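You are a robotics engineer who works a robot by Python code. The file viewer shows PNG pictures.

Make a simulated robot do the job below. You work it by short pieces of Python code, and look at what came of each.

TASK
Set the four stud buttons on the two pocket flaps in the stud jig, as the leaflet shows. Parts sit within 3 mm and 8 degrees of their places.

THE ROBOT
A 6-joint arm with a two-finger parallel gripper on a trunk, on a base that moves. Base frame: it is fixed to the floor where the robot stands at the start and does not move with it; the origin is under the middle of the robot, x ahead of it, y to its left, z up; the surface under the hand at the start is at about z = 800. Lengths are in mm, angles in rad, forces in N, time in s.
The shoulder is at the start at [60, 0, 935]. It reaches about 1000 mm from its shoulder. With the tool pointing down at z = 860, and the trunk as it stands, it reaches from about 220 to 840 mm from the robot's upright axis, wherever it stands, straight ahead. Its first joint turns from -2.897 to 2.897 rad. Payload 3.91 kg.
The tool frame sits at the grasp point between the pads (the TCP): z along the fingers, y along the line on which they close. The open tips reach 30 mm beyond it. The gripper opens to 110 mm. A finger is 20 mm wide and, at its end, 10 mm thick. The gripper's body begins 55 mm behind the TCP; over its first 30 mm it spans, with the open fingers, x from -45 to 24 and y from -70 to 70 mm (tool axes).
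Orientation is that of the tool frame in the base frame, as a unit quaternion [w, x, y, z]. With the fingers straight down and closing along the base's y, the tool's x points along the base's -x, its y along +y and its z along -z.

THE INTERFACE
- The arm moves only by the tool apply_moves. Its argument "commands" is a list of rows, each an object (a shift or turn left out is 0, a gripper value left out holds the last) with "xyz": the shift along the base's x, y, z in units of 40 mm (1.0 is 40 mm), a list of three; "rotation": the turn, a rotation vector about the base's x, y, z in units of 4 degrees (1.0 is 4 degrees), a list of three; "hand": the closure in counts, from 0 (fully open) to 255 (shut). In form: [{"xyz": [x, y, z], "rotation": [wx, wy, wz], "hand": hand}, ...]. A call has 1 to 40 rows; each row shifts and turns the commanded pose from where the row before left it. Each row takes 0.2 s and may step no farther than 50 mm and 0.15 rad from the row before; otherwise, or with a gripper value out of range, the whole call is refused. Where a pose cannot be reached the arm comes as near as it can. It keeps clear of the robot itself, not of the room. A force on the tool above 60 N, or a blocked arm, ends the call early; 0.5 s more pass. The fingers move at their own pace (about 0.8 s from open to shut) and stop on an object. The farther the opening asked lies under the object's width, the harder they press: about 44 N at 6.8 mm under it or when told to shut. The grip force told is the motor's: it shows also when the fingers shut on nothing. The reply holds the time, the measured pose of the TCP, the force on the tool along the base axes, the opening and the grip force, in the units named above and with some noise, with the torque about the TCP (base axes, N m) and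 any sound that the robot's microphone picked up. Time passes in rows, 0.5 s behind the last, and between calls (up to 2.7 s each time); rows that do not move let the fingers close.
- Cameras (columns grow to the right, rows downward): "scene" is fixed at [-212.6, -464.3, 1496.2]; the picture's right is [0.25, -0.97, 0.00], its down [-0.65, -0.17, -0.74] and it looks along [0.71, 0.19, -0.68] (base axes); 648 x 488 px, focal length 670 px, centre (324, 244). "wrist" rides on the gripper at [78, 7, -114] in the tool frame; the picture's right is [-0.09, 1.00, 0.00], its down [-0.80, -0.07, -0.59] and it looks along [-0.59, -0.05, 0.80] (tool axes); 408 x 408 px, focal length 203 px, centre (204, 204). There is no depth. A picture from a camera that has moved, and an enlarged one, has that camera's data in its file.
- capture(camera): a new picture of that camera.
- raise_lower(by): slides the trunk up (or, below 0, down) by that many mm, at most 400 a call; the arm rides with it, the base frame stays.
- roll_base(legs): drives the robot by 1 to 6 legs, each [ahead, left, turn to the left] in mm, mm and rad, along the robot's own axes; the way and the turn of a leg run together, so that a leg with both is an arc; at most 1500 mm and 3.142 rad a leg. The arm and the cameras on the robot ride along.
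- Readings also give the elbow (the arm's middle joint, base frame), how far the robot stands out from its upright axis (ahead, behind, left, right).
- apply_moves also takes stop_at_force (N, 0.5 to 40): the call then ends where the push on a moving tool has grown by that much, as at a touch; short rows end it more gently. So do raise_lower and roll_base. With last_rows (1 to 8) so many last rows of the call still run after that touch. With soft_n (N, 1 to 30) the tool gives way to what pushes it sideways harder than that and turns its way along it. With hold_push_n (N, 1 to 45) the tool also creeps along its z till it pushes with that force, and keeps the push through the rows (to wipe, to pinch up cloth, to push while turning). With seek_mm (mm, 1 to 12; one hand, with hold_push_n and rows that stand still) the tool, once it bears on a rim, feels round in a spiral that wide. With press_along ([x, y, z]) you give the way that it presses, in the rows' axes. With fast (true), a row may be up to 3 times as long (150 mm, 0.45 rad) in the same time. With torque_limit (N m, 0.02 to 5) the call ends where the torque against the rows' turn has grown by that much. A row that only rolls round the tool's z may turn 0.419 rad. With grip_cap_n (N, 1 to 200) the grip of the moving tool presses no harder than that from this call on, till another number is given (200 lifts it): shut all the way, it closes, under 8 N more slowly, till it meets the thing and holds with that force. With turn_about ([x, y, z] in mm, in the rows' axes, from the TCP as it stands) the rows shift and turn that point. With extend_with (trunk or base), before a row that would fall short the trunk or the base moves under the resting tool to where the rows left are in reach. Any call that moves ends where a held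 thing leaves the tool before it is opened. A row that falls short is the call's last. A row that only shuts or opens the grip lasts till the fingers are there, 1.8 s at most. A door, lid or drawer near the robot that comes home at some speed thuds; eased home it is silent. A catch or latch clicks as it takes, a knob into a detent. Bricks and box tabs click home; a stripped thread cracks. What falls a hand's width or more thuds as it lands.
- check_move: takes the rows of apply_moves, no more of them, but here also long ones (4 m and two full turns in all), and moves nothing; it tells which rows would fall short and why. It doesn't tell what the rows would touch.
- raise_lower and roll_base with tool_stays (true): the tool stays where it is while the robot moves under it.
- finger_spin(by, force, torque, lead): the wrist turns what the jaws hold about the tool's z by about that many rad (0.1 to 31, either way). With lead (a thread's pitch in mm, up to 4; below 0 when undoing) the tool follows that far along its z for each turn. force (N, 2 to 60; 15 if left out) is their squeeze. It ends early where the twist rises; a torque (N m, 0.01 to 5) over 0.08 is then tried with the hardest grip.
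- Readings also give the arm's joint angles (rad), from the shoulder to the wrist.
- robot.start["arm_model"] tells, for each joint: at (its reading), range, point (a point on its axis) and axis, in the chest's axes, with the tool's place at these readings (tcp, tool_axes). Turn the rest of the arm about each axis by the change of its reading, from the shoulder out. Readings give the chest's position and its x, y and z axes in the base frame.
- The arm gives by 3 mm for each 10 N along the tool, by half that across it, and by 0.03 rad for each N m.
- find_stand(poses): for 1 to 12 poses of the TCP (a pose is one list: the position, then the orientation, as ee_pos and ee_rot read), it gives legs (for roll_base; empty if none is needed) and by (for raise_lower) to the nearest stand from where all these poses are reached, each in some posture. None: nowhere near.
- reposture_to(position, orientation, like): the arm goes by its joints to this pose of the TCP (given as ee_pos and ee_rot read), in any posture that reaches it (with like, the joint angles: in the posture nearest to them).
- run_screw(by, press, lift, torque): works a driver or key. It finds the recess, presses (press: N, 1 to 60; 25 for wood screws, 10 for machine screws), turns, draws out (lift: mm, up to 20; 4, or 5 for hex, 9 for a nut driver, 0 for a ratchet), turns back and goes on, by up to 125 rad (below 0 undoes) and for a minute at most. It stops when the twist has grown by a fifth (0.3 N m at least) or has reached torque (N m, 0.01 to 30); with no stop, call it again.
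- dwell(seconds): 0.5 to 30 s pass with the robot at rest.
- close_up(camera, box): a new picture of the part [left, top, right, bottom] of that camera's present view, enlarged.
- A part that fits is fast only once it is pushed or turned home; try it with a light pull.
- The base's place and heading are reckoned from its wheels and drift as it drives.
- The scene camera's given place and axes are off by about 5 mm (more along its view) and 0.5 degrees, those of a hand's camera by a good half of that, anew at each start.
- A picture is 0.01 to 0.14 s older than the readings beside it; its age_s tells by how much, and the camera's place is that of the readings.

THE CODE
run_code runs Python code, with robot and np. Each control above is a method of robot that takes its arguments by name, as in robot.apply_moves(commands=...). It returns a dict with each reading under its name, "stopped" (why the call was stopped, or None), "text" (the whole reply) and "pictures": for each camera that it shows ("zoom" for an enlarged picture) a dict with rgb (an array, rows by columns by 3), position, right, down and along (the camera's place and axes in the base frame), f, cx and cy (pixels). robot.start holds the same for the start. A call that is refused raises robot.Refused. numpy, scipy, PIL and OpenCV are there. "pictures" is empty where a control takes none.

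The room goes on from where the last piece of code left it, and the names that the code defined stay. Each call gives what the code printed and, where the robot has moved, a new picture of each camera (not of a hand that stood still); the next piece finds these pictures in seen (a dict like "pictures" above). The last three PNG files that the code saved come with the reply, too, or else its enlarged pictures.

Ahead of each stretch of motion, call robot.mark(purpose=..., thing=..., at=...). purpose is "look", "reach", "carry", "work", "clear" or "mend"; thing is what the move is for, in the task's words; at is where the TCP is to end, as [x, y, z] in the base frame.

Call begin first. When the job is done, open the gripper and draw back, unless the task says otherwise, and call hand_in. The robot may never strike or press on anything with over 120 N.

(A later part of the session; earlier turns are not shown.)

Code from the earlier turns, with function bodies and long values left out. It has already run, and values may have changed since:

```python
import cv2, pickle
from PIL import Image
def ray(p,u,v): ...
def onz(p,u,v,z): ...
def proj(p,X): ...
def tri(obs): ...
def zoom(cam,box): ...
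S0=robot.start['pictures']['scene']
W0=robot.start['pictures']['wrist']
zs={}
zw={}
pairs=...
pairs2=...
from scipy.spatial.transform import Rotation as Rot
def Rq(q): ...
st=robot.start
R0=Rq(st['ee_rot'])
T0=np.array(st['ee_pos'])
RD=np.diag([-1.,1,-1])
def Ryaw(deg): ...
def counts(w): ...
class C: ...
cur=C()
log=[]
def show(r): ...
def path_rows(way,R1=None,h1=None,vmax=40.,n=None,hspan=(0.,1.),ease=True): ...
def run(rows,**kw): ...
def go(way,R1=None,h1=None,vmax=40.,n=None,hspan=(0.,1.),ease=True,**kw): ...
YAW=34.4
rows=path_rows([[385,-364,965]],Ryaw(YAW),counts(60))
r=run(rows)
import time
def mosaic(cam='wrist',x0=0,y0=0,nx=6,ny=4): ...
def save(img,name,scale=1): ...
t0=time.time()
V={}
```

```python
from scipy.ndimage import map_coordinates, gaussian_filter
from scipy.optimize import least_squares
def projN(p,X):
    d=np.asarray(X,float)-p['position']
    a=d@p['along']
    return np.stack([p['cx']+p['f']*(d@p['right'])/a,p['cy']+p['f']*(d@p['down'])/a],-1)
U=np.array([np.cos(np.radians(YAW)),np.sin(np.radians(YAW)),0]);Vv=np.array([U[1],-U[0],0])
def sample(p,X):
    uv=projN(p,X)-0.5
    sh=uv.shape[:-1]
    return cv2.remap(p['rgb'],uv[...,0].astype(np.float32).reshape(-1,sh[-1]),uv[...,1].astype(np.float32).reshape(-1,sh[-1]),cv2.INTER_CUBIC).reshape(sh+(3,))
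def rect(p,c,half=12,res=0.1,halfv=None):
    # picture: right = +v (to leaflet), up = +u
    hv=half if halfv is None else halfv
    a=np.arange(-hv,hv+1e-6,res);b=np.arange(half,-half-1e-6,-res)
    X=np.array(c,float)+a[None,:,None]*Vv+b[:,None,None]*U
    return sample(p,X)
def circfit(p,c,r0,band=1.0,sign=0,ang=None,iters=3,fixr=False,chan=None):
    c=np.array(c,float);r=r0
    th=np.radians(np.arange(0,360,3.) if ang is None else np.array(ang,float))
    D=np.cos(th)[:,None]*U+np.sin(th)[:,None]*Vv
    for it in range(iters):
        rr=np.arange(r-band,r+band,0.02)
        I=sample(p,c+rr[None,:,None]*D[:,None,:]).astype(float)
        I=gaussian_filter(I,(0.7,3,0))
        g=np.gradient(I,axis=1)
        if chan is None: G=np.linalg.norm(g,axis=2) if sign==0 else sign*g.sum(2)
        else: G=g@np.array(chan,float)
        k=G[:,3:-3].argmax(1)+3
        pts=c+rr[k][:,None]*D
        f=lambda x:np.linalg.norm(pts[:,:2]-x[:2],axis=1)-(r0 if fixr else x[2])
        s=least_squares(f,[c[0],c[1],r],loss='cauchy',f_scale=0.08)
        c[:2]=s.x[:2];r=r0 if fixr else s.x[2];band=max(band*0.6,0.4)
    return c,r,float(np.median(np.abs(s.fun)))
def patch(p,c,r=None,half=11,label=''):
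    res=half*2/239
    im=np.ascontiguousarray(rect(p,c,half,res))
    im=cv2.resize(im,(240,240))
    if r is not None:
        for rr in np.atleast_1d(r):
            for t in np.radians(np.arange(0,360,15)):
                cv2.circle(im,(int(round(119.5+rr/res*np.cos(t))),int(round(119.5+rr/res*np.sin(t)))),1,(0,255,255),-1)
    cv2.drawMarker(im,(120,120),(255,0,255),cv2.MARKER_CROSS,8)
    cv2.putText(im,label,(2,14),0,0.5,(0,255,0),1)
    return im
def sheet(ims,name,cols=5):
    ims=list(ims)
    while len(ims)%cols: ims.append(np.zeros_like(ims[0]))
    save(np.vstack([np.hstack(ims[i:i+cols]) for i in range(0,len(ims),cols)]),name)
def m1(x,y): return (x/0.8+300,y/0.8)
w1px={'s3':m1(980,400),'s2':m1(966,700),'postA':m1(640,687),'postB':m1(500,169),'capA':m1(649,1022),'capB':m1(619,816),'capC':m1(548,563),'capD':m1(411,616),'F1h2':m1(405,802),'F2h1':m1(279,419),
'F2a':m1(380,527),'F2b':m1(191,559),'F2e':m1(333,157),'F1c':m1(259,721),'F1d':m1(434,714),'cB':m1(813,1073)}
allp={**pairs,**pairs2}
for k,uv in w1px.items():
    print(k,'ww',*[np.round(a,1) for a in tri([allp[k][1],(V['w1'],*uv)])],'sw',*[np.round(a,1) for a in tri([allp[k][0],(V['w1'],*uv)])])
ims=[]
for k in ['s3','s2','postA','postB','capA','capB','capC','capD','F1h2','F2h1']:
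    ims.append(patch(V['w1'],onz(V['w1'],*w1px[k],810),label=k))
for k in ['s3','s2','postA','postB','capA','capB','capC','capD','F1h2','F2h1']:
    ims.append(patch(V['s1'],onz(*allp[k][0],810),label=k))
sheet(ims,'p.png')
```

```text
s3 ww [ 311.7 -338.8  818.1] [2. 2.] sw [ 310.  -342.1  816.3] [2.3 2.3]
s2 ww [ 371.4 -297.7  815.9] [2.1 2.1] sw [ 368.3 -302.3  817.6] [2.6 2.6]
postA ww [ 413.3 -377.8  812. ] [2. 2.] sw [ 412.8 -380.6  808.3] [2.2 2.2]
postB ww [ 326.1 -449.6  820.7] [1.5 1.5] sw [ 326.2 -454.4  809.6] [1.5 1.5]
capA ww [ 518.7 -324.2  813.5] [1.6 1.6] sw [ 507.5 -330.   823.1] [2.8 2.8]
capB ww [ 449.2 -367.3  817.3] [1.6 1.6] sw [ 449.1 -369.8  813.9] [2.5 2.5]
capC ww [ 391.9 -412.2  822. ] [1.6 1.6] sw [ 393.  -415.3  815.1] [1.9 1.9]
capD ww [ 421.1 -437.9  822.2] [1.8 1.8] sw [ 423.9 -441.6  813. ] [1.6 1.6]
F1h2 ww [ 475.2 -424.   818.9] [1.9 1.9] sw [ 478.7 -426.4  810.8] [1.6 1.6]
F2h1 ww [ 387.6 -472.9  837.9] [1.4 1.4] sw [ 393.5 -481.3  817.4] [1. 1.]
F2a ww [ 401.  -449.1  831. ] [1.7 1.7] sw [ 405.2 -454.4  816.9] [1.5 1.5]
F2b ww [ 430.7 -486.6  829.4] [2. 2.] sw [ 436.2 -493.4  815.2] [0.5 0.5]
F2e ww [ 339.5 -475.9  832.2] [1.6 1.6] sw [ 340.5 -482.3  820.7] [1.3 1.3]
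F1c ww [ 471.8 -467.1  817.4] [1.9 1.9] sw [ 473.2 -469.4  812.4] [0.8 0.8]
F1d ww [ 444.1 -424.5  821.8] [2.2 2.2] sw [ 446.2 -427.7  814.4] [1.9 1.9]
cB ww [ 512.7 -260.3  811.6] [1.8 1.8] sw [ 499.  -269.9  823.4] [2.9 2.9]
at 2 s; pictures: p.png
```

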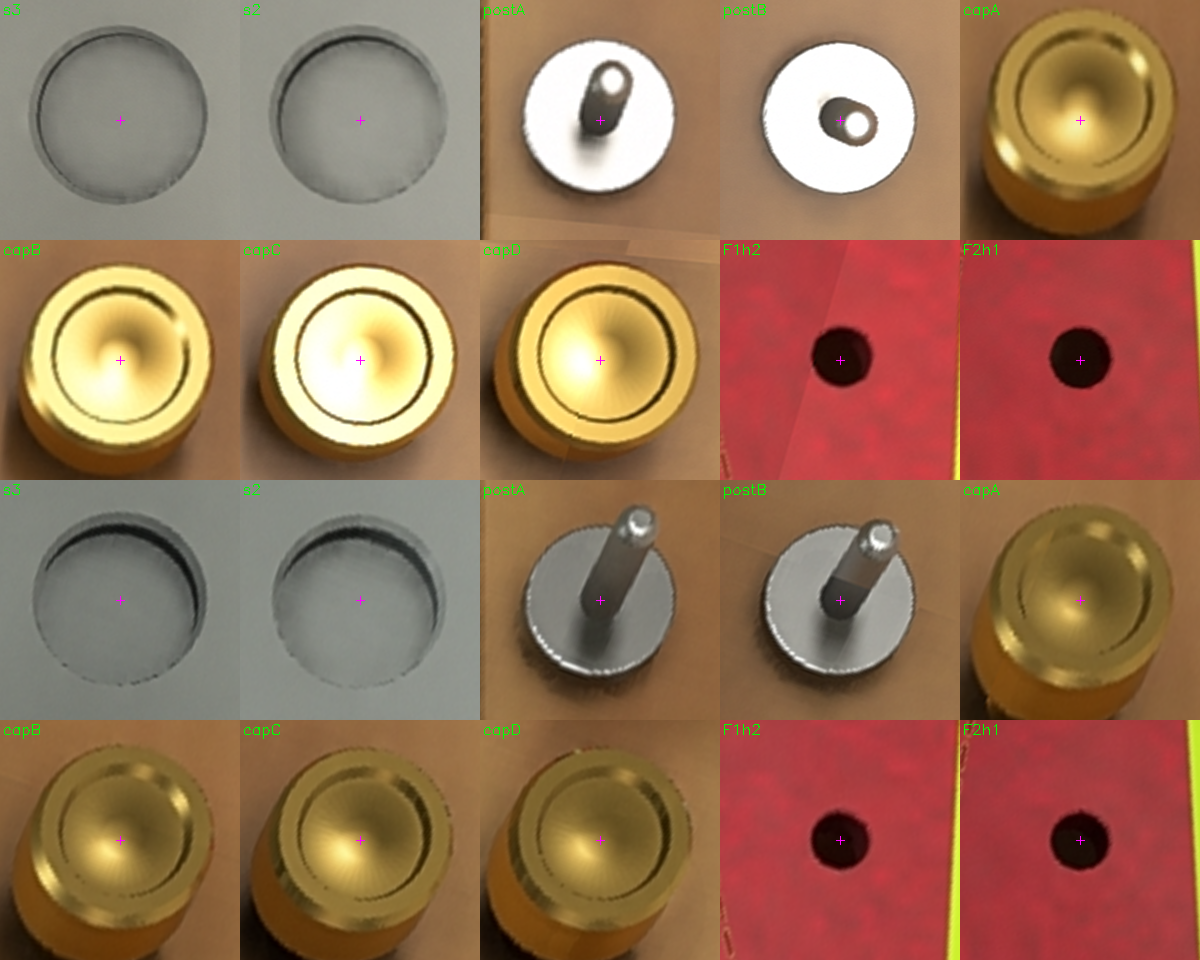

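```python
def edgefit(p,c,r0,kind,band=1.2,ang=None,fixr=False):
    c=np.array(c,float);r=r0
    th=np.radians(np.arange(0,360,3.) if ang is None else np.array(ang,float))
    D=np.cos(th)[:,None]*U+np.sin(th)[:,None]*Vv
    for it in range(4):
        rr=np.arange(r-band,r+band,0.02)
        I=gaussian_filter(sample(p,c+rr[None,:,None]*D[:,None,:]).astype(float),(0.7,2,0))
        L=I.mean(2);ok=np.ones(len(th),bool)
        if kind=='seat':
            ref=L[:,-12:].mean(1,keepdims=True);dev=np.abs(L-ref)
            thr=np.clip(0.5*dev.max(1,keepdims=True),3,7)
            m=dev>thr; ok=m.any(1); k=len(rr)-1-m[:,::-1].argmax(1)
        elif kind=='ring':
            G=gaussian_filter(L,(0,18))-L;k=G[:,4:-4].argmax(1)+4
        elif kind=='hole':
            G=np.gradient(I[...,0],axis=1);k=G[:,3:-3].argmax(1)+3
        elif kind=='post':
            G=-np.gradient(I[...,2],axis=1);k=G[:,3:-3].argmax(1)+3
        pts=(c+rr[k][:,None]*D)[ok]
        f=lambda x:np.linalg.norm(pts[:,:2]-x[:2],axis=1)-(r0 if fixr else x[2])
        s=least_squares(f,[c[0],c[1],r],loss='cauchy',f_scale=0.08)
        c[:2]=s.x[:2];r=r0 if fixr else s.x[2];band=max(band*0.7,0.7)
    return c,r,float(np.median(np.abs(s.fun)))
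KIND=lambda k:('seat',8.15) if k[0]=='s' else ('post',7.) if k[0]=='p' else ('ring',6.2) if k.startswith('cap') else ('hole',2.75)
OBS=[]  # (view name, camera kind, pic-geometry, point name, uv)
def geo(p): return {k:v for k,v in p.items() if k!='rgb'}
def addcirc(view,p,k,c,ims=None,band=1.2,ang=None):
    kind,r0=KIND(k)
    c2,r,e=edgefit(p,c,r0,kind,band,ang)
    OBS[:]=[o for o in OBS if not(o[0]==view and o[2]==k)]
    OBS.append((view,geo(p),k,projN(p,c2)))
    if ims is not None: ims.append(patch(p,c2,r,label='%s %s %.2f %.2f'%(view,k,r,e)))
    return c2,r,e
ims=[]
for k,o in allp.items():
    kk=k.replace('s2b','s2')
    if k[0] in 'sp' or k.startswith('cap') or 'h' in k:
        addcirc('s',o[0][0],kk,onz(*o[0],810),ims)
        addcirc('w0',o[1][0],kk,onz(*o[1],810),ims)
    else:
        OBS.append(('s',geo(o[0][0]),k,np.array(o[0][1:])+.5));OBS.append(('w0',geo(o[1][0]),k,np.array(o[1][1:])+.5))
for k,uv in w1px.items():
    if k[0] in 'sp' or k.startswith('cap') or 'h' in k: addcirc('w1',V['w1'],k,onz(V['w1'],*uv,810),ims)
    else: OBS.append(('w1',geo(V['w1']),k,np.array(uv)+.6))
sheet(ims[:24],'p.png',6);sheet(ims[24:],'p2.png',6)
```

```text
at 2 s; pictures: p.png, p2.png
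```

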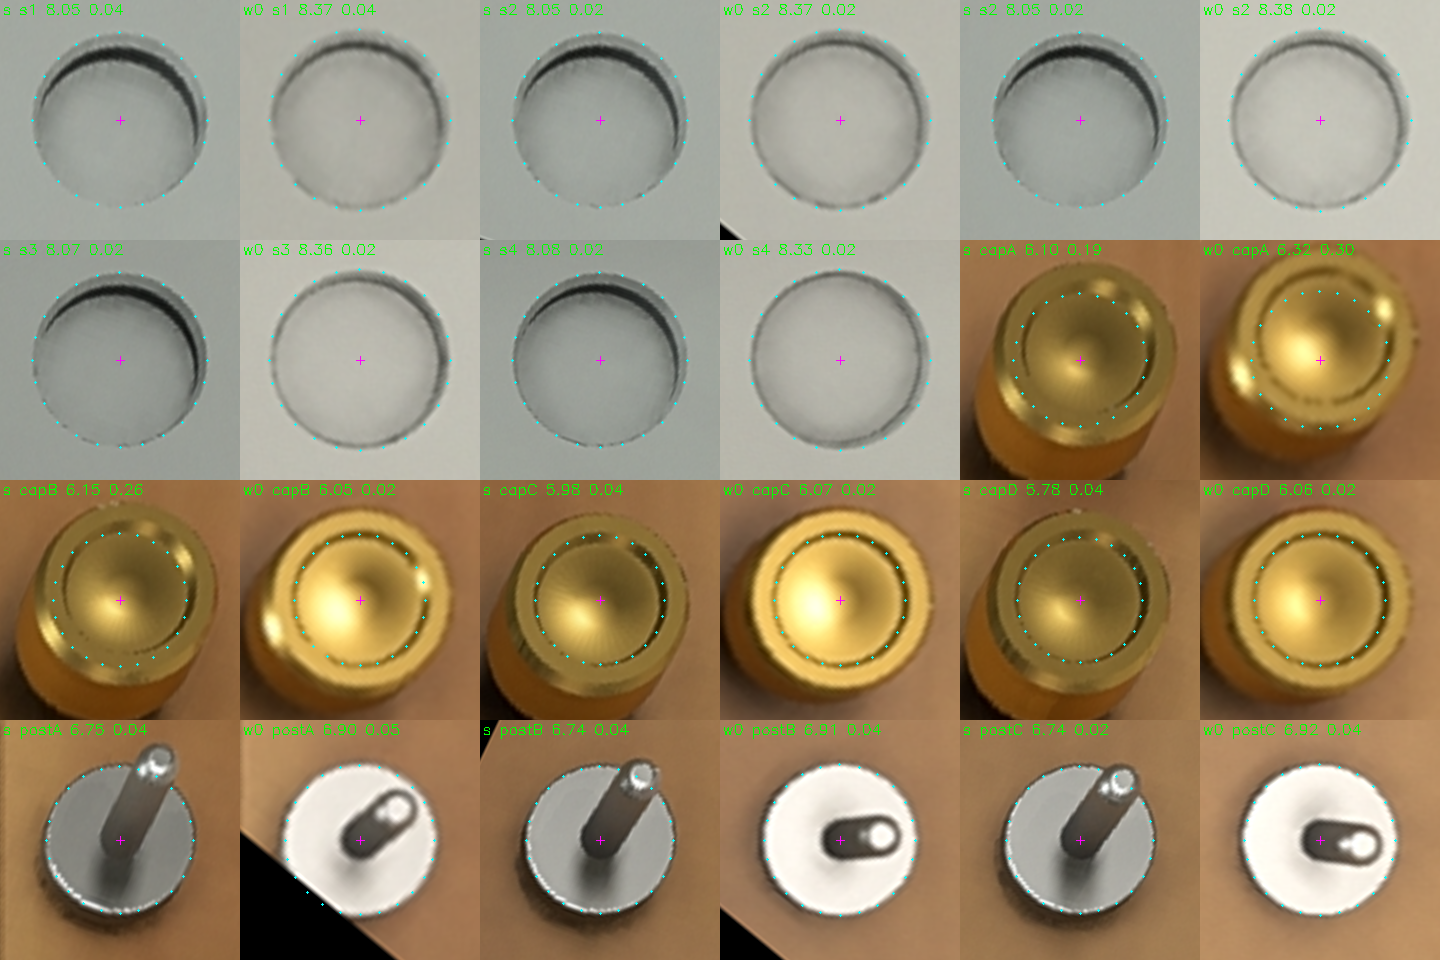

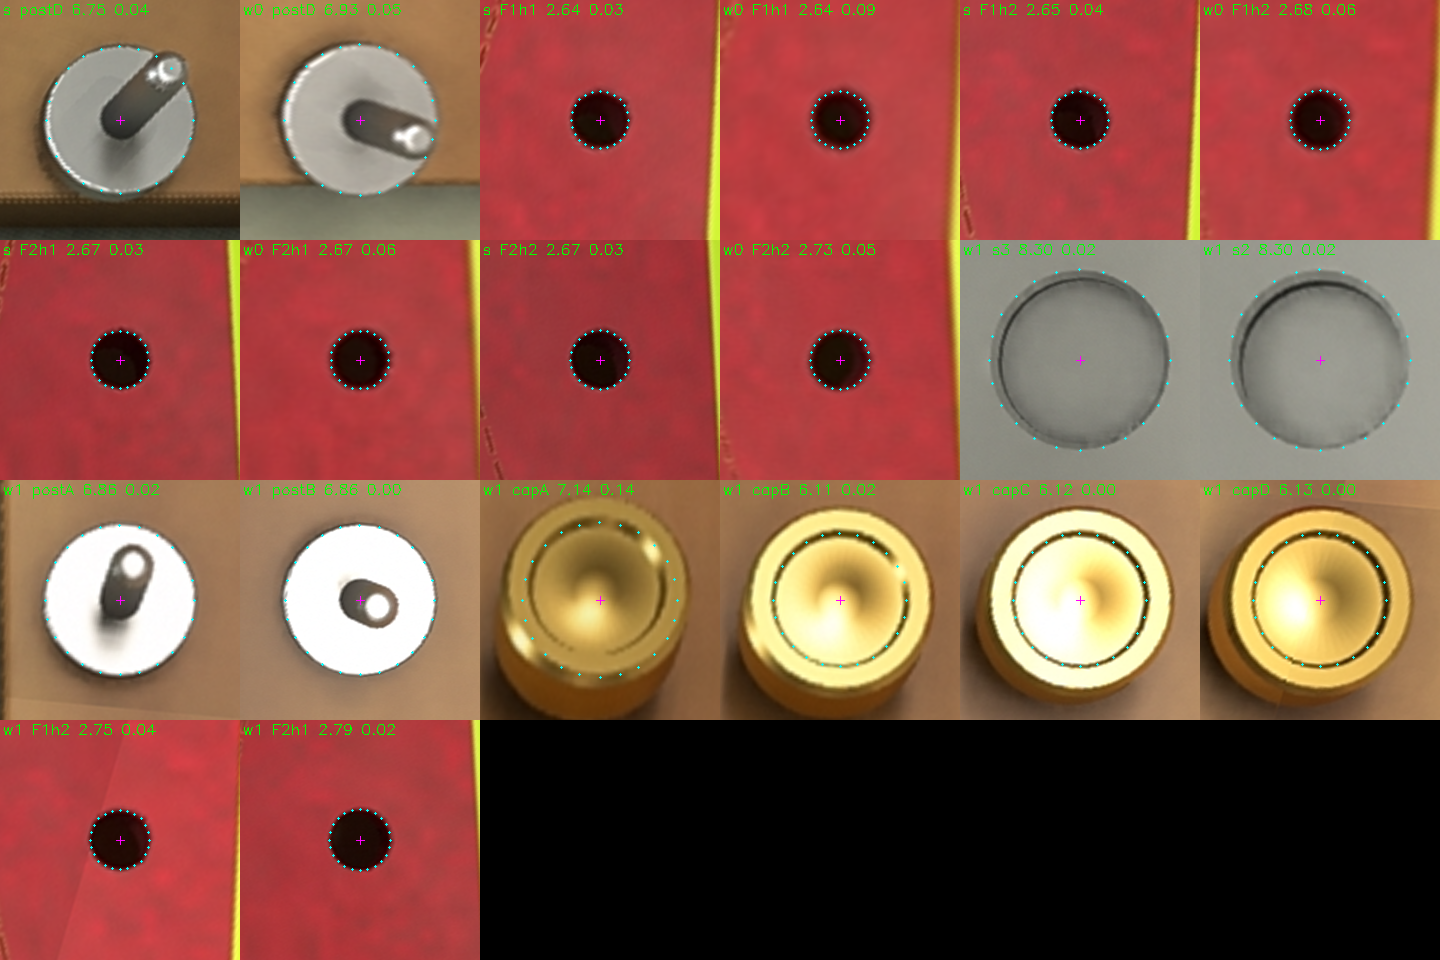

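```python
ims=[]
addcirc('s',zs['p1'],'capA',onz(*allp['capA'][0],810)+1.3*U+0.6*Vv,ims,0.7)
addcirc('s',zs['p1'],'capB',onz(*allp['capB'][0],810)+1.2*U+0.7*Vv,ims,0.7)
addcirc('s',zs['p2'],'capD',onz(*allp['capD'][0],810)+1.0*U+0.6*Vv,ims,0.7)
addcirc('w0',zw['p1'],'capA',onz(*allp['capA'][1],810)+2*U+0.5*Vv,ims,0.7)
addcirc('w1',V['w1'],'capA',onz(V['w1'],*w1px['capA'],810)+1.9*U+0.5*Vv,ims,0.7)
sheet(ims,'p.png')
# nominal mount in the tool frame
def camR(p):
    M=np.stack([p['right'],p['down'],p['along']],1);u,_,vt=np.linalg.svd(M);return u@vt
MR=RD.T@camR(W0); MT=np.array([78.,7,-114])
def tool_of(p):
    R=camR(p)@MR.T; return p['position']-R@MT,R
def GROUP(k):
    if k[0]=='s' or k[:2] in('cA','cB','cC','cD'): return 'jig'
    if k.startswith('post'): return 'post'
    if k.startswith('cap'): return 'cap'
    if k.startswith('F'): return k[:2]
    return k
TIPS=[('w0',geo(zw['fL']),(10,-1,110.),np.array([306,42])+.5),('w0',geo(zw['fL']),(-10,-1,110.),np.array([350,168])+.5),
      ('w0',geo(zw['fR']),(10,1,110.),np.array([73,65])+.5),('w0',geo(zw['fR']),(-10,1,110.),np.array([54,201])+.5),
      ('w1',geo(V['w1']),(10,-1,59.8),np.array(m1(545,812))+.6),('w1',geo(V['w1']),(-10,-1,59.8),np.array(m1(569,912))+.6),
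      ('w1',geo(V['w1']),(10,1,59.8),np.array(m1(941,776))+.6),('w1',geo(V['w1']),(-10,1,59.8),np.array(m1(936,884))+.6)]
def corr(p,dm,dv=np.zeros(6)):
    # dm: mount correction in camera axes, dv: per-view correction (world shift, world rotation)
    R=camR(p);R2=Rot.from_rotvec(dv[3:]).as_matrix()@R@Rot.from_rotvec(dm[3:]).as_matrix()
    q=dict(p);q['position']=p['position']+R@dm[:3]+dv[:3]
    q['right'],q['down'],q['along']=R2[:,0],R2[:,1],R2[:,2]
    return q
def BA(usetips=True,sv=(0.4,0.001),verbose=True):
    names=sorted({o[2] for o in OBS});groups=sorted({GROUP(k) for k in names});views=sorted({o[0] for o in OBS if o[0]!='s'})
    ini={}
    for o in OBS: ini.setdefault(o[2],onz(o[1],*o[3],812)[:2])
    x0=np.r_[np.zeros(12),np.zeros(6*len(views)),[812.]*len(groups),np.concatenate([ini[k] for k in names]),[0,0]]
    def unpack(x):
        i=12;dv={v:x[i+6*j:i+6*j+6] for j,v in enumerate(views)};i+=6*len(views)
        z={g:x[i+j] for j,g in enumerate(groups)};i+=len(groups)
        P={k:np.r_[x[i+2*j:i+2*j+2],z[GROUP(k)]] for j,k in enumerate(names)}
        return x[:6],x[6:12],dv,z,P,x[-2:]
    def res(x,det=False):
        ds,dw,dv,z,P,tp=unpack(x);out=[];D=[]
        for v,p,k,uv in OBS:
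            q=corr(p,ds) if v=='s' else corr(p,dw,dv[v])
            e=(projN(q,P[k])-uv);sg=0.6 if (k[0] in 'sp' or 'h' in k) else 1.0 if k.startswith('cap') else 1.5
            out+=list(e/sg);D.append((v,k,e.round(1)))
        if usetips:
            for v,p,(xx,sy,op),uv in TIPS:
                T,R=tool_of(p);X=T+R@np.array([xx*(1+tp[1]),sy*(op/2+tp[0]),30])
                e=projN(corr(p,dw),X)-uv;out+=list(e/3);D.append((v,'tip',e.round(1)))
        out+=list(ds/np.r_[6,6,8,[0.009]*3])+list(dw/np.r_[3,3,4,[0.006]*3])+[tp[0]/1.5,tp[1]/0.1]
        for v in views: out+=list(dv[v]/np.r_[[sv[0]]*3,[sv[1]]*3])
        return D if det else np.array(out)
    s=least_squares(res,x0,x_scale='jac',loss='soft_l1',f_scale=2.)
    ds,dw,dv,z,P,tp=unpack(s.x)
    cov=np.linalg.inv(s.jac.T@s.jac);sd=np.sqrt(np.diag(cov))
    if verbose:
        np.set_printoptions(suppress=True,linewidth=200)
        print('cost',round(s.cost,1),'n',len(s.fun),'scene',ds.round(4),'\nwrist',dw.round(4),'+-',sd[6:12].round(4),'tip',tp.round(2))
        print('mount in tool',(MT+MR@dw[:3]).round(2))
        for v in views: print(v,dv[v].round(4))
        print({g:round(float(a),2) for g,a in z.items()},sd[12+6*len(views):][:len(groups)].round(2))
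        print([d for d in res(s.x,True) if np.abs(d[2]).max()>2])
    return ds,dw,dv,z,P
sol=BA(False);sol=BA(True)
for k,X in sol[4].items(): print(k,X.round(1), 'uv',round(X@U,1),round(X@Vv,1))
print(tool_of(V['w1']),tool_of(W0))
```

```text
cost 18.0 n 178 scene [  2.4956  -0.0034 -14.6345   0.004   -0.003    0.0026] 
wrist [-5.2655 -0.8166  1.2094 -0.0006 -0.0024  0.0033] +- [1.649  2.2256 3.0364 0.0024 0.0032 0.0041] tip [0. 0.]
mount in tool [  78.4     1.75 -112.55]
w0 [-0.1382  0.0168 -0.2395  0.0001  0.0005  0.0003]
w1 [ 0.1555 -0.0012  0.219   0.0002 -0.0005 -0.0004]
{'F1': 819.3, 'F2': 819.44, 'cap': 817.46, 'jig': 812.57, 'post': 808.81} [3.69 3.6  3.62 3.55 3.59]
[('w0', 'F1b', array([-2.1,  0.2])), ('w0', 'F1e', array([-2.1,  0.7])), ('w0', 'F2b', array([-2.7,  0.6])), ('s', 'F2e', array([-0.9,  3. ])), ('w0', 'F2e', array([-2.8,  1.2]))]
cost 23.6 n 194 scene [-1.7265 -0.2788 -8.1035  0.0023 -0.0026  0.0055] 
wrist [-0.7354 -1.3249  4.4416  0.0018 -0.0032  0.0059] +- [0.4571 0.4217 1.4419 0.0024 0.0026 0.0024] tip [ 1.1  -0.04]
mount in tool [  76.49    6.13 -109.64]
w0 [-0.6327 -0.1279 -0.4024 -0.0001  0.0016  0.0001]
w1 [ 0.6625  0.1236  0.3842  0.0006 -0.0013 -0.0004]
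{'F1': 817.87, 'F2': 818.09, 'cap': 816.14, 'jig': 811.56, 'post': 807.66} [1.84 1.74 1.75 1.65 1.72]
[('w0', 'F1b', array([-2.2,  0.4])), ('w0', 'F2b', array([-2.8,  0.7])), ('s', 'F2e', array([-0.9,  3.2])), ('w0', 'F2e', array([-2.8,  1. ]))]
F1a [ 559.8 -356.2  817.9] uv 260.7 610.2
F1b [ 584.8 -396.7  817.9] uv 258.3 657.7
F1c [ 468.8 -466.8  817.9] uv 123.1 650.0
F1d [ 444.2 -425.7  817.9] uv 126.0 602.2
F1e [ 495.1 -376.9  817.9] uv 195.5 590.7
F1h1 [ 545.3 -381.2  817.9] uv 234.6 622.6
F1h2 [ 473.4 -424.7  817.9] uv 150.7 617.9
F2a [ 404.7 -452.2  818.1] uv 78.5 601.8
F2b [ 434.1 -490.7  818.1] uv 81.0 650.1
F2c [ 326.3 -572.2  818.1] uv -54.1 656.5
F2d [ 297.6 -533.8  818.1] uv -56.0 608.6
F2e [ 341.7 -480.2  818.1] uv 10.7 589.3
F2h1 [ 393.3 -479.   818.1] uv 53.9 617.4
F2h2 [ 326.3 -529.8  818.1] uv -30.1 621.5
cA [ 460.8 -189.1  811.6] uv 273.4 416.4
cB [ 510.8 -263.6  811.6] uv 272.6 506.1
cC [ 229.5 -454.6  811.6] uv -67.4 504.8
cD [ 179.  -380.1  811.6] uv -67.0 414.8
capA [ 516.  -326.6  816.1] uv 241.2 561.0
capB [ 448.8 -368.5  816.1] uv 162.1 557.6
capC [ 393.6 -413.5  816.1] uv 91.2 563.5
capD [ 422.9 -439.6  816.1] uv 100.6 601.6
postA [ 414.1 -378.7  807.7] uv 127.7 546.4
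postB [ 327.7 -452.2  807.7] uv 14.9 558.2
postC [ 299.9 -479.   807.7] uv -23.1 564.7
postD [ 283.2 -558.   807.7] uv -81.6 620.5
s1 [ 442.4 -251.1  811.6] uv 223.2 457.1
s2 [ 372.8 -298.3  811.6] uv 139.0 456.7
s3 [ 313.1 -338.7  811.6] uv 67.0 456.4
s4 [ 243.5 -386.   811.6] uv -17.1 456.0
(array([ 382.79086727, -363.43443679,  963.81122421]), array([[-0.82648828, -0.56295301, -0.00101658],
       [-0.56295382,  0.82648566,  0.00211022],
       [-0.00034777,  0.00231636, -0.99999726]])) (array([ 295.4, -324.2, 1107.2]), array([[-1., -0., -0.],
       [ 0.,  1., -0.],
       [-0.,  0., -1.]]))
at 2 s; pictures: p.png
```

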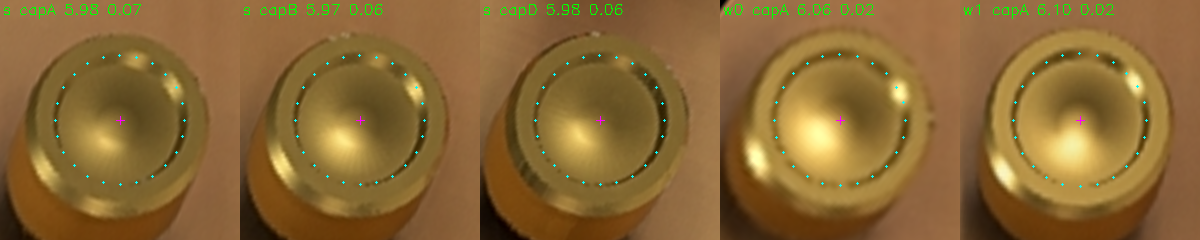

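```python
r=go([[410,-376,925],[414.6,-378.9,872]],None,counts(22),vmax=30)
V['w2']=mosaic(x0=0,y0=0,nx=6,ny=4)
print(tool_of(V['w2'])[0])
save(V['w2']['rgb'][:1500,300:2300],'w2.png',0.7)
```

```text
t 4.5 pos [414.5, -378.0, 871.0] cmd [ 414.6 -378.9  872. ] yaw 34.19 z-axis [-0.0069  0.0021 -1.    ] F [-0.1, -0.3, -0.6] M [-0.01, 0.01, 0.04] open 21.6 grip 0.1 stopped None
[ 413.14215126 -378.97426577  871.57091779]
at 4 s; pictures: scene, wrist, w2.png
```

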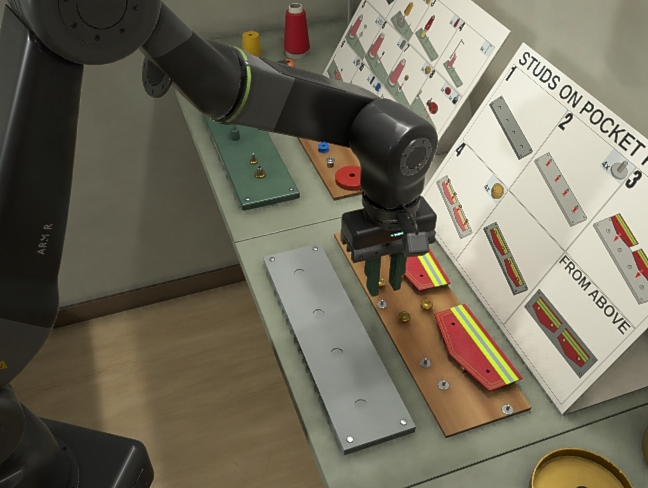

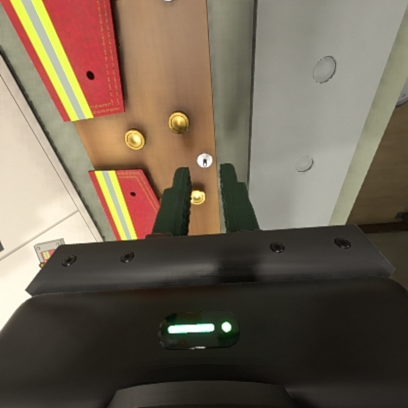

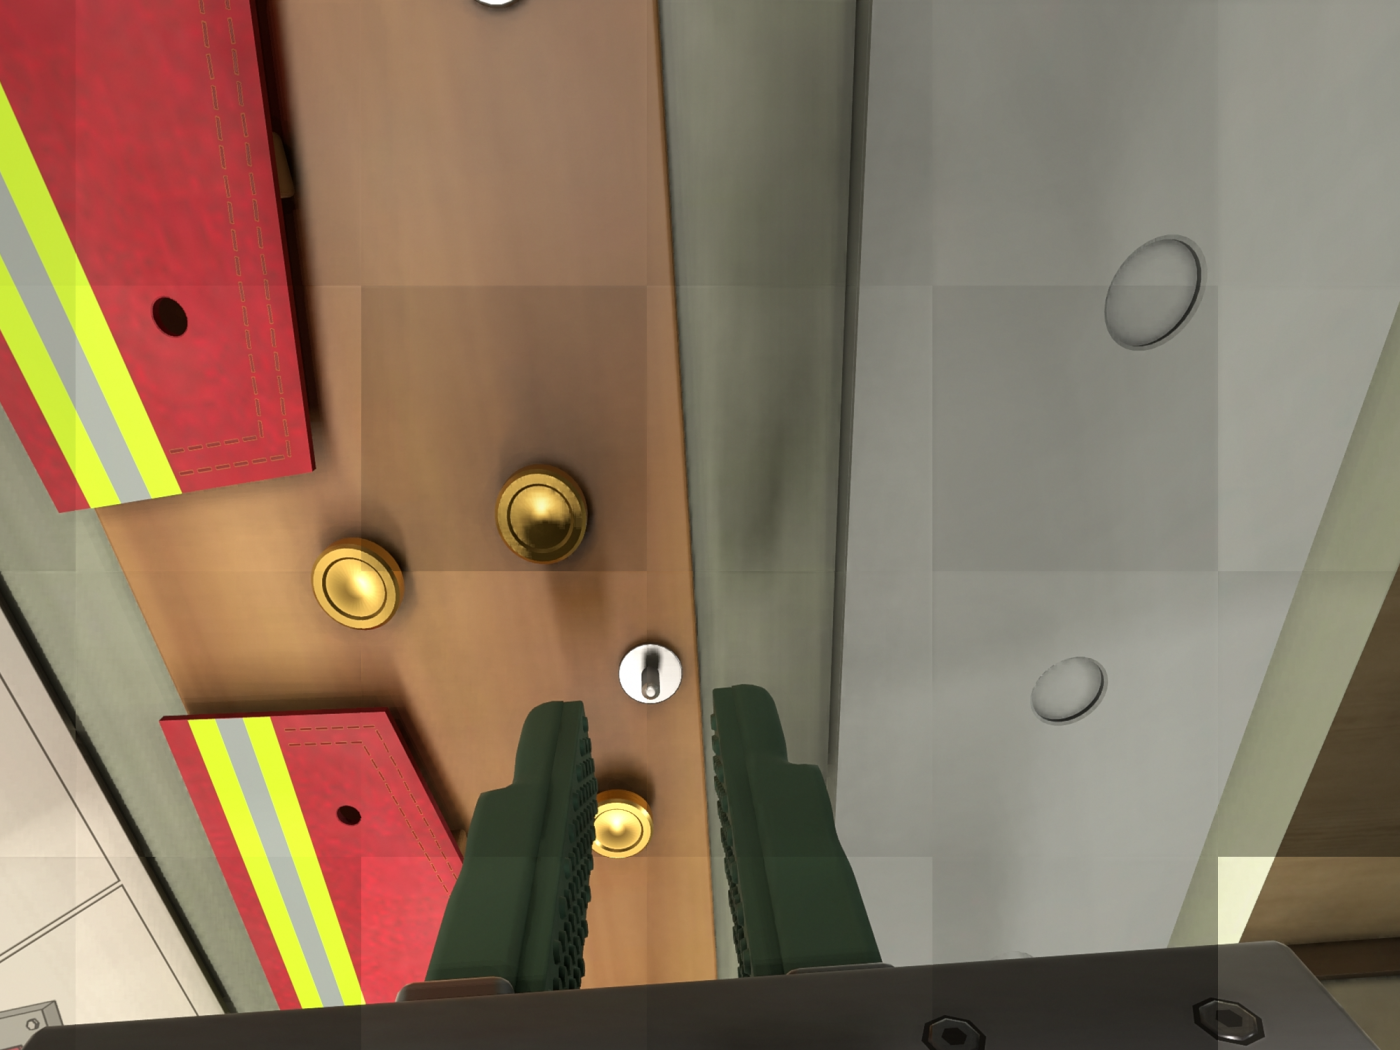

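```python
def autoadd(view,p,keys,band=1.8,name='p.png'):
    q=corr(p,sol[1]);ims=[]
    for k in keys:
        X=sol[4][k];uv=projN(q,X)
        c=onz(p,*uv,X[2])
        c,r,e=addcirc(view,p,k,c,None,band)
        addcirc(view,p,k,c,ims,0.8)
    if name: sheet(ims,name,min(6,len(ims)))
autoadd('w2',V['w2'],['s2','s3','postA','capB','capC','capD','F1h2','F2h1'])
zt=zoom('wrist',[170,140,238,208]);save(zt['rgb'],'t.png',3)
zt2=zoom('scene',[355,265,415,310]);save(zt2['rgb'],'t2.png',1.5)
```

```text
at 4 s; pictures: p.png, t.png, t2.png
```

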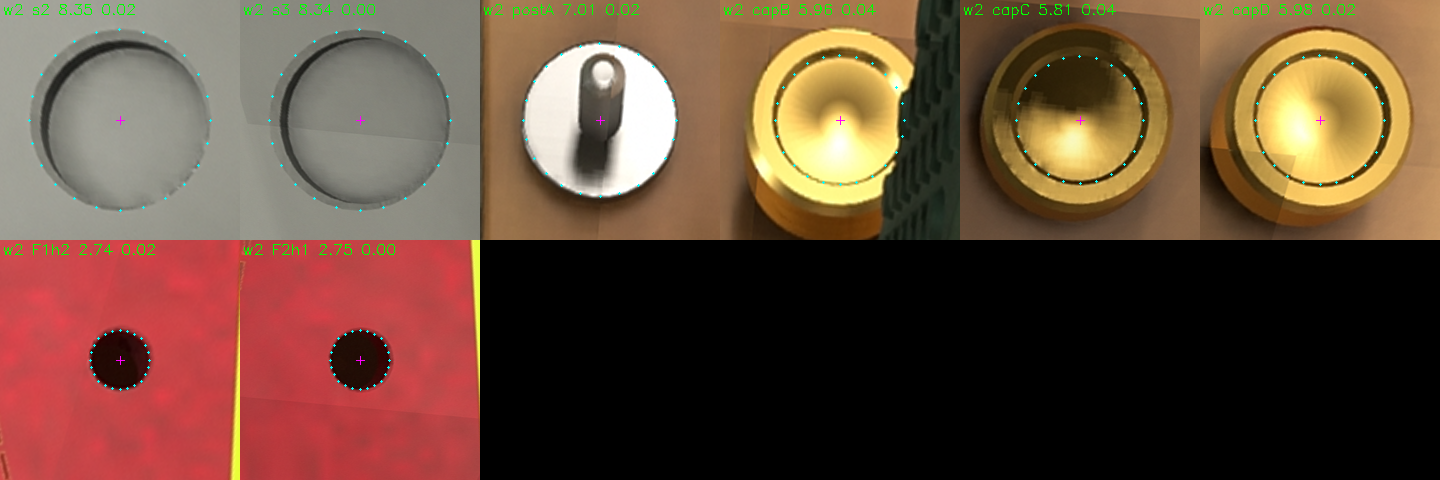

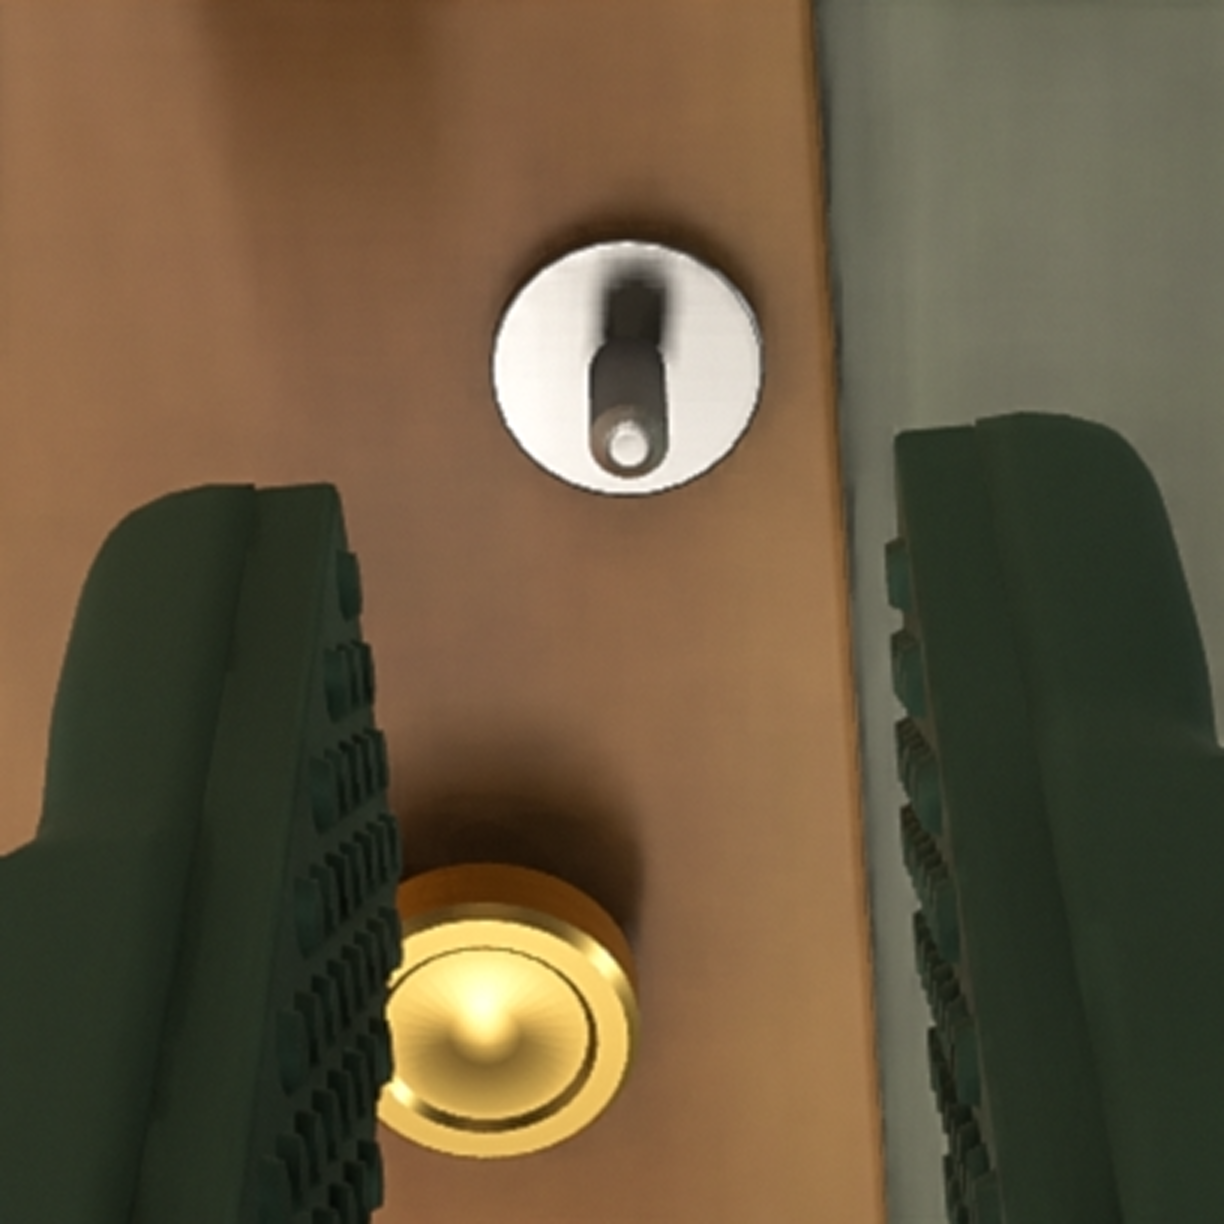

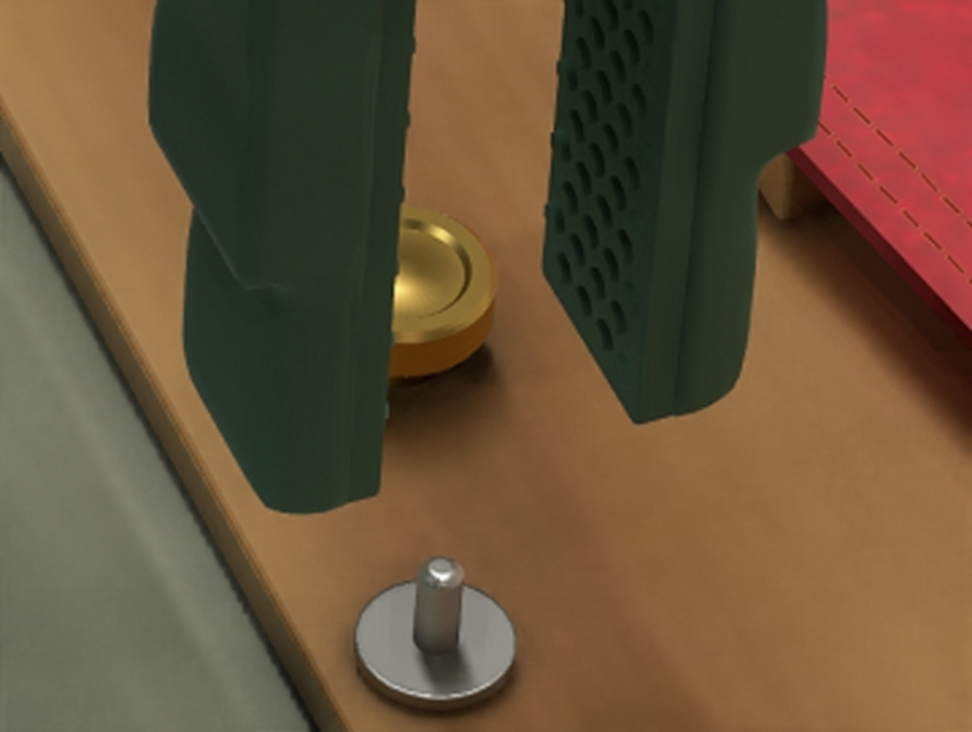

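```python
TIPS+=[('w2',geo(zt),(10,-1,21.8),np.array([334.5,484.5])/3),('w2',geo(zt),(10,1,21.8),np.array([895.5,433.5])/3)]
STIPS=[('w2',geo(V['w2']),geo(zt2),(10,1,21.8),np.array([380.5,494.5])/1.5),('w2',geo(V['w2']),geo(zt2),(10,-1,21.8),np.array([637.5,423.5])/1.5),('w2',geo(V['w2']),geo(zt2),(-10,-1,21.8),np.array([544.5,270.5])/1.5)]
def tool_c(p,dv):
    q=corr(p,np.zeros(6),dv);return tool_of(q)
def BA(sv=(0.8,0.002),verbose=True,fixz=None):
    names=sorted({o[2] for o in OBS});groups=sorted({GROUP(k) for k in names});views=sorted({o[0] for o in OBS if o[0]!='s'})
    ini={}
    for o in OBS: ini.setdefault(o[2],onz(o[1],*o[3],812)[:2])
    x0=np.r_[np.zeros(12),np.zeros(6*len(views)),[812.]*len(groups),np.concatenate([ini[k] for k in names]),[0,0]]
    def unpack(x):
        i=12;dv={v:x[i+6*j:i+6*j+6] for j,v in enumerate(views)};i+=6*len(views)
        z={g:x[i+j] for j,g in enumerate(groups)};i+=len(groups)
        P={k:np.r_[x[i+2*j:i+2*j+2],z[GROUP(k)]] for j,k in enumerate(names)}
        return x[:6],x[6:12],dv,z,P,x[-2:]
    def res(x,det=False):
        ds,dw,dv,z,P,tp=unpack(x);out=[];D=[];Q={}
        for v,p,k,uv in OBS:
            if v not in Q: Q[v]=corr(p,ds) if v=='s' else corr(p,dw,dv[v])
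            q=dict(Q[v]);q['f'],q['cx'],q['cy']=p['f'],p['cx'],p['cy']
            e=(projN(q,P[k])-uv);sg=0.4 if (k[0] in 'sp' or 'h' in k) else 1.2 if k.startswith('cap') else 2
            out+=list(e/sg);D.append((v,k,e.round(1)))
        for v,p,(xx,sy,op),uv in TIPS:
            T,R=tool_of(p);X=T+R@np.array([xx*(1+tp[1]),sy*(op/2+tp[0]),30])
            e=projN(corr(p,dw),X)-uv;out+=list(e/2);D.append((v,'tip',e.round(1)))
        for v,pw,p,(xx,sy,op),uv in STIPS:
            T,R=tool_c(pw,dv[v]);X=T+R@np.array([xx*(1+tp[1]),sy*(op/2+tp[0]),30])
            e=projN(corr(p,ds),X)-uv;out+=list(e/(p['f']/4022*1.2));D.append((v,'stip',e.round(1)))
        out+=list(ds/np.r_[6,6,8,[0.009]*3])+list(dw/np.r_[3,3,4,[0.006]*3])+[tp[0]/1.5,tp[1]/0.1]
        for v in views: out+=list(dv[v]/np.r_[[sv[0]]*3,[sv[1]]*3])
        return D if det else np.array(out)
    s=least_squares(res,x0,x_scale='jac',loss='soft_l1',f_scale=2.)
    ds,dw,dv,z,P,tp=unpack(s.x)
    cov=np.linalg.inv(s.jac.T@s.jac);sd=np.sqrt(np.diag(cov))
    if verbose:
        print('cost',round(s.cost,1),'n',len(s.fun),'scene',ds.round(4),'\nwrist',dw.round(4),'+-',sd[6:12].round(4),'tip',tp.round(2))
        print('mount in tool',(MT+MR@dw[:3]).round(2))
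        for v in views:
            p=[o[1] for o in OBS if o[0]==v][0];T,R=tool_c(p,dv[v])
            print(v,dv[v].round(4),'TCP',T.round(2),'z',R[:,2].round(4),'yaw %.2f'%np.degrees(np.arctan2(-R[1,0],-R[0,0])))
        print({g:round(float(a),2) for g,a in z.items()},sd[12+6*len(views):][:len(groups)].round(2))
        print([d for d in res(s.x,True) if np.abs(d[2]).max()>2])
    return ds,dw,dv,z,P
sol=BA()
for k,X in sol[4].items():
    if k[0] in 'sp' or 'h' in k or 'cap' in k: print(k,X.round(1), 'uv',round(X@U,1),round(X@Vv,1))
```

```text
cost 17.9 n 226 scene [-1.5754 -0.0139 -5.4357  0.0029 -0.003   0.0064] 
wrist [-0.8923 -1.6795  5.3287  0.0002 -0.0018  0.0064] +- [0.4119 0.3334 0.5187 0.002  0.0024 0.0017] tip [ 0.82 -0.04]
mount in tool [  76.27    5.95 -108.72]
w0 [-0.7324 -0.1638 -0.6442  0.0001  0.0017  0.0001] TCP [ 294.47 -324.35 1106.42] z [-0.0017  0.0001 -1.    ] yaw 0.00
w1 [ 0.6969  0.0257  0.6934  0.0014 -0.0015 -0.0009] TCP [ 383.7  -363.31  964.66] z [ 0.0005  0.0035 -1.    ] yaw 34.21
w2 [ 0.0706  0.1203 -0.0737 -0.0009 -0.0001  0.0005] TCP [ 413.2  -378.92  871.47] z [-0.006   0.0014 -1.    ] yaw 34.24
{'F1': 817.98, 'F2': 818.08, 'cap': 816.31, 'jig': 811.82, 'post': 807.67} [0.98 0.91 0.96 0.89 0.9 ]
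[('w0', 'F1b', array([-2.3,  0.3])), ('w0', 'F1e', array([-2.1,  0.8])), ('w0', 'F2b', array([-2.9,  0.6])), ('s', 'F2e', array([-0.9,  3.3])), ('w0', 'F2e', array([-2.8,  1.1])), ('w1', 'tip', array([-2.7,  0.7]))]
F1h1 [ 545.4 -380.6  818. ] uv 234.9 622.2
F1h2 [ 473.6 -424.   818. ] uv 151.2 617.4
F2h1 [ 393.7 -478.1  818.1] uv 54.7 616.9
F2h2 [ 326.8 -528.8  818.1] uv -29.1 620.9
capA [ 516.2 -326.1  816.3] uv 241.7 560.7
capB [ 449.  -368.   816.3] uv 162.6 557.3
capC [ 393.8 -412.9  816.3] uv 91.6 563.2
capD [ 423.  -438.8  816.3] uv 101.1 601.1
postA [ 414.5 -378.1  807.7] uv 128.4 546.2
postB [ 328.2 -451.4  807.7] uv 15.8 557.9
postC [ 300.5 -478.1  807.7] uv -22.1 564.3
postD [ 283.9 -556.9  807.7] uv -80.4 619.9
s1 [ 442.7 -250.8  811.8] uv 223.6 457.1
s2 [ 373.2 -297.9  811.8] uv 139.6 456.7
s3 [ 313.7 -338.3  811.8] uv 67.7 456.3
s4 [ 244.2 -385.3  811.8] uv -16.2 455.9
at 4 s; pictures: none, as the robot has not moved
```

```python
def pnp(p,keys,P=None,band=1.5,name=None,extra=None,sv=(1.0,0.002)):
    # true tool pose from known landmarks in one wrist picture
    P=sol[4] if P is None else P
    dv=np.zeros(6)
    for it in range(2):
        q=corr(p,sol[1],dv);ob=[];ims=[]
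        for k in keys:
            kind,r0=KIND(k)
            if kind=='seat': r0=8.3
            if kind=='ring': r0=6.0
            c,r,e=edgefit(q,P[k],r0,kind,band if it==0 else 0.8)
            ims.append(patch(q,c,r,label='%s %.2f %.2f'%(k,r,e)))
            if e<0.09 and abs(r-r0)<0.45: ob.append((k,projN(q,c)))
        def f(x):
            q=corr(p,sol[1],x)
            return np.r_[np.concatenate([(projN(q,P[k])-uv)/(1.2 if k.startswith('cap') else 0.5) for k,uv in ob]),x/np.r_[[sv[0]]*3,[sv[1]]*3]]
        s=least_squares(f,dv,x_scale='jac',loss='soft_l1',f_scale=2.);dv=s.x
    q=corr(p,sol[1],dv);T,R=tool_c(p,dv)
    print('pnp',[(k,(projN(q,P[k])-uv).round(1).tolist()) for k,uv in ob],'dv',dv.round(4))
    tip=T+30*R[:,2]
    print('TCP',T.round(2),'tip',tip.round(2),'z',R[:,2].round(4),'yaw %.2f'%np.degrees(np.arctan2(-R[1,0],-R[0,0])),'cmd-true',(cur.p-T).round(2))
    if name: sheet(ims,name,min(6,len(ims)))
    return q,T,R
robot.mark(purpose='reach',thing='first stud post',at=[414.5,-378.1,839.3])
r=go([cur.p+np.array([1.4,0.8,-32.2])],None,counts(13),n=5)
V['w3']=mosaic(x0=0,y0=0,nx=6,ny=4)
q,T,R=pnp(V['w3'],['s2','s3','postA','capC','capD','F1h2','F2h1'],name='p.png')
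zt=zoom('wrist',[170,140,238,208]);save(zt['rgb'],'t.png',2)
zt2=zoom('scene',[355,280,415,325]);save(zt2['rgb'],'t2.png',1.5)
```

```text
t 5.8 pos [415.6, -378.1, 837.5] cmd [ 416.  -378.1  839.8] yaw 34.08 z-axis [ 0.0007  0.0044 -1.    ] F [-0.1, -0.4, -0.1] M [-0.02, -0.04, -0.03] open 12.6 grip 0.0 stopped None
pnp [('s2', [-0.1, -0.0]), ('s3', [-0.0, -0.0]), ('postA', [0.1, -0.1]), ('capC', [0.5, 1.2]), ('capD', [-0.6, 0.8]), ('F1h2', [-0.0, 0.0]), ('F2h1', [0.0, -0.1])] dv [-1.407   0.2019  0.1523 -0.0011  0.0002 -0.0001]
TCP [ 414.15 -377.29  839.42] tip [ 414.1  -377.24  809.42] z [-0.0014  0.0017 -1.    ] yaw 34.25 cmd-true [ 1.85 -0.81  0.38]
at 6 s; pictures: scene, wrist, p.png, t.png, t2.png
```

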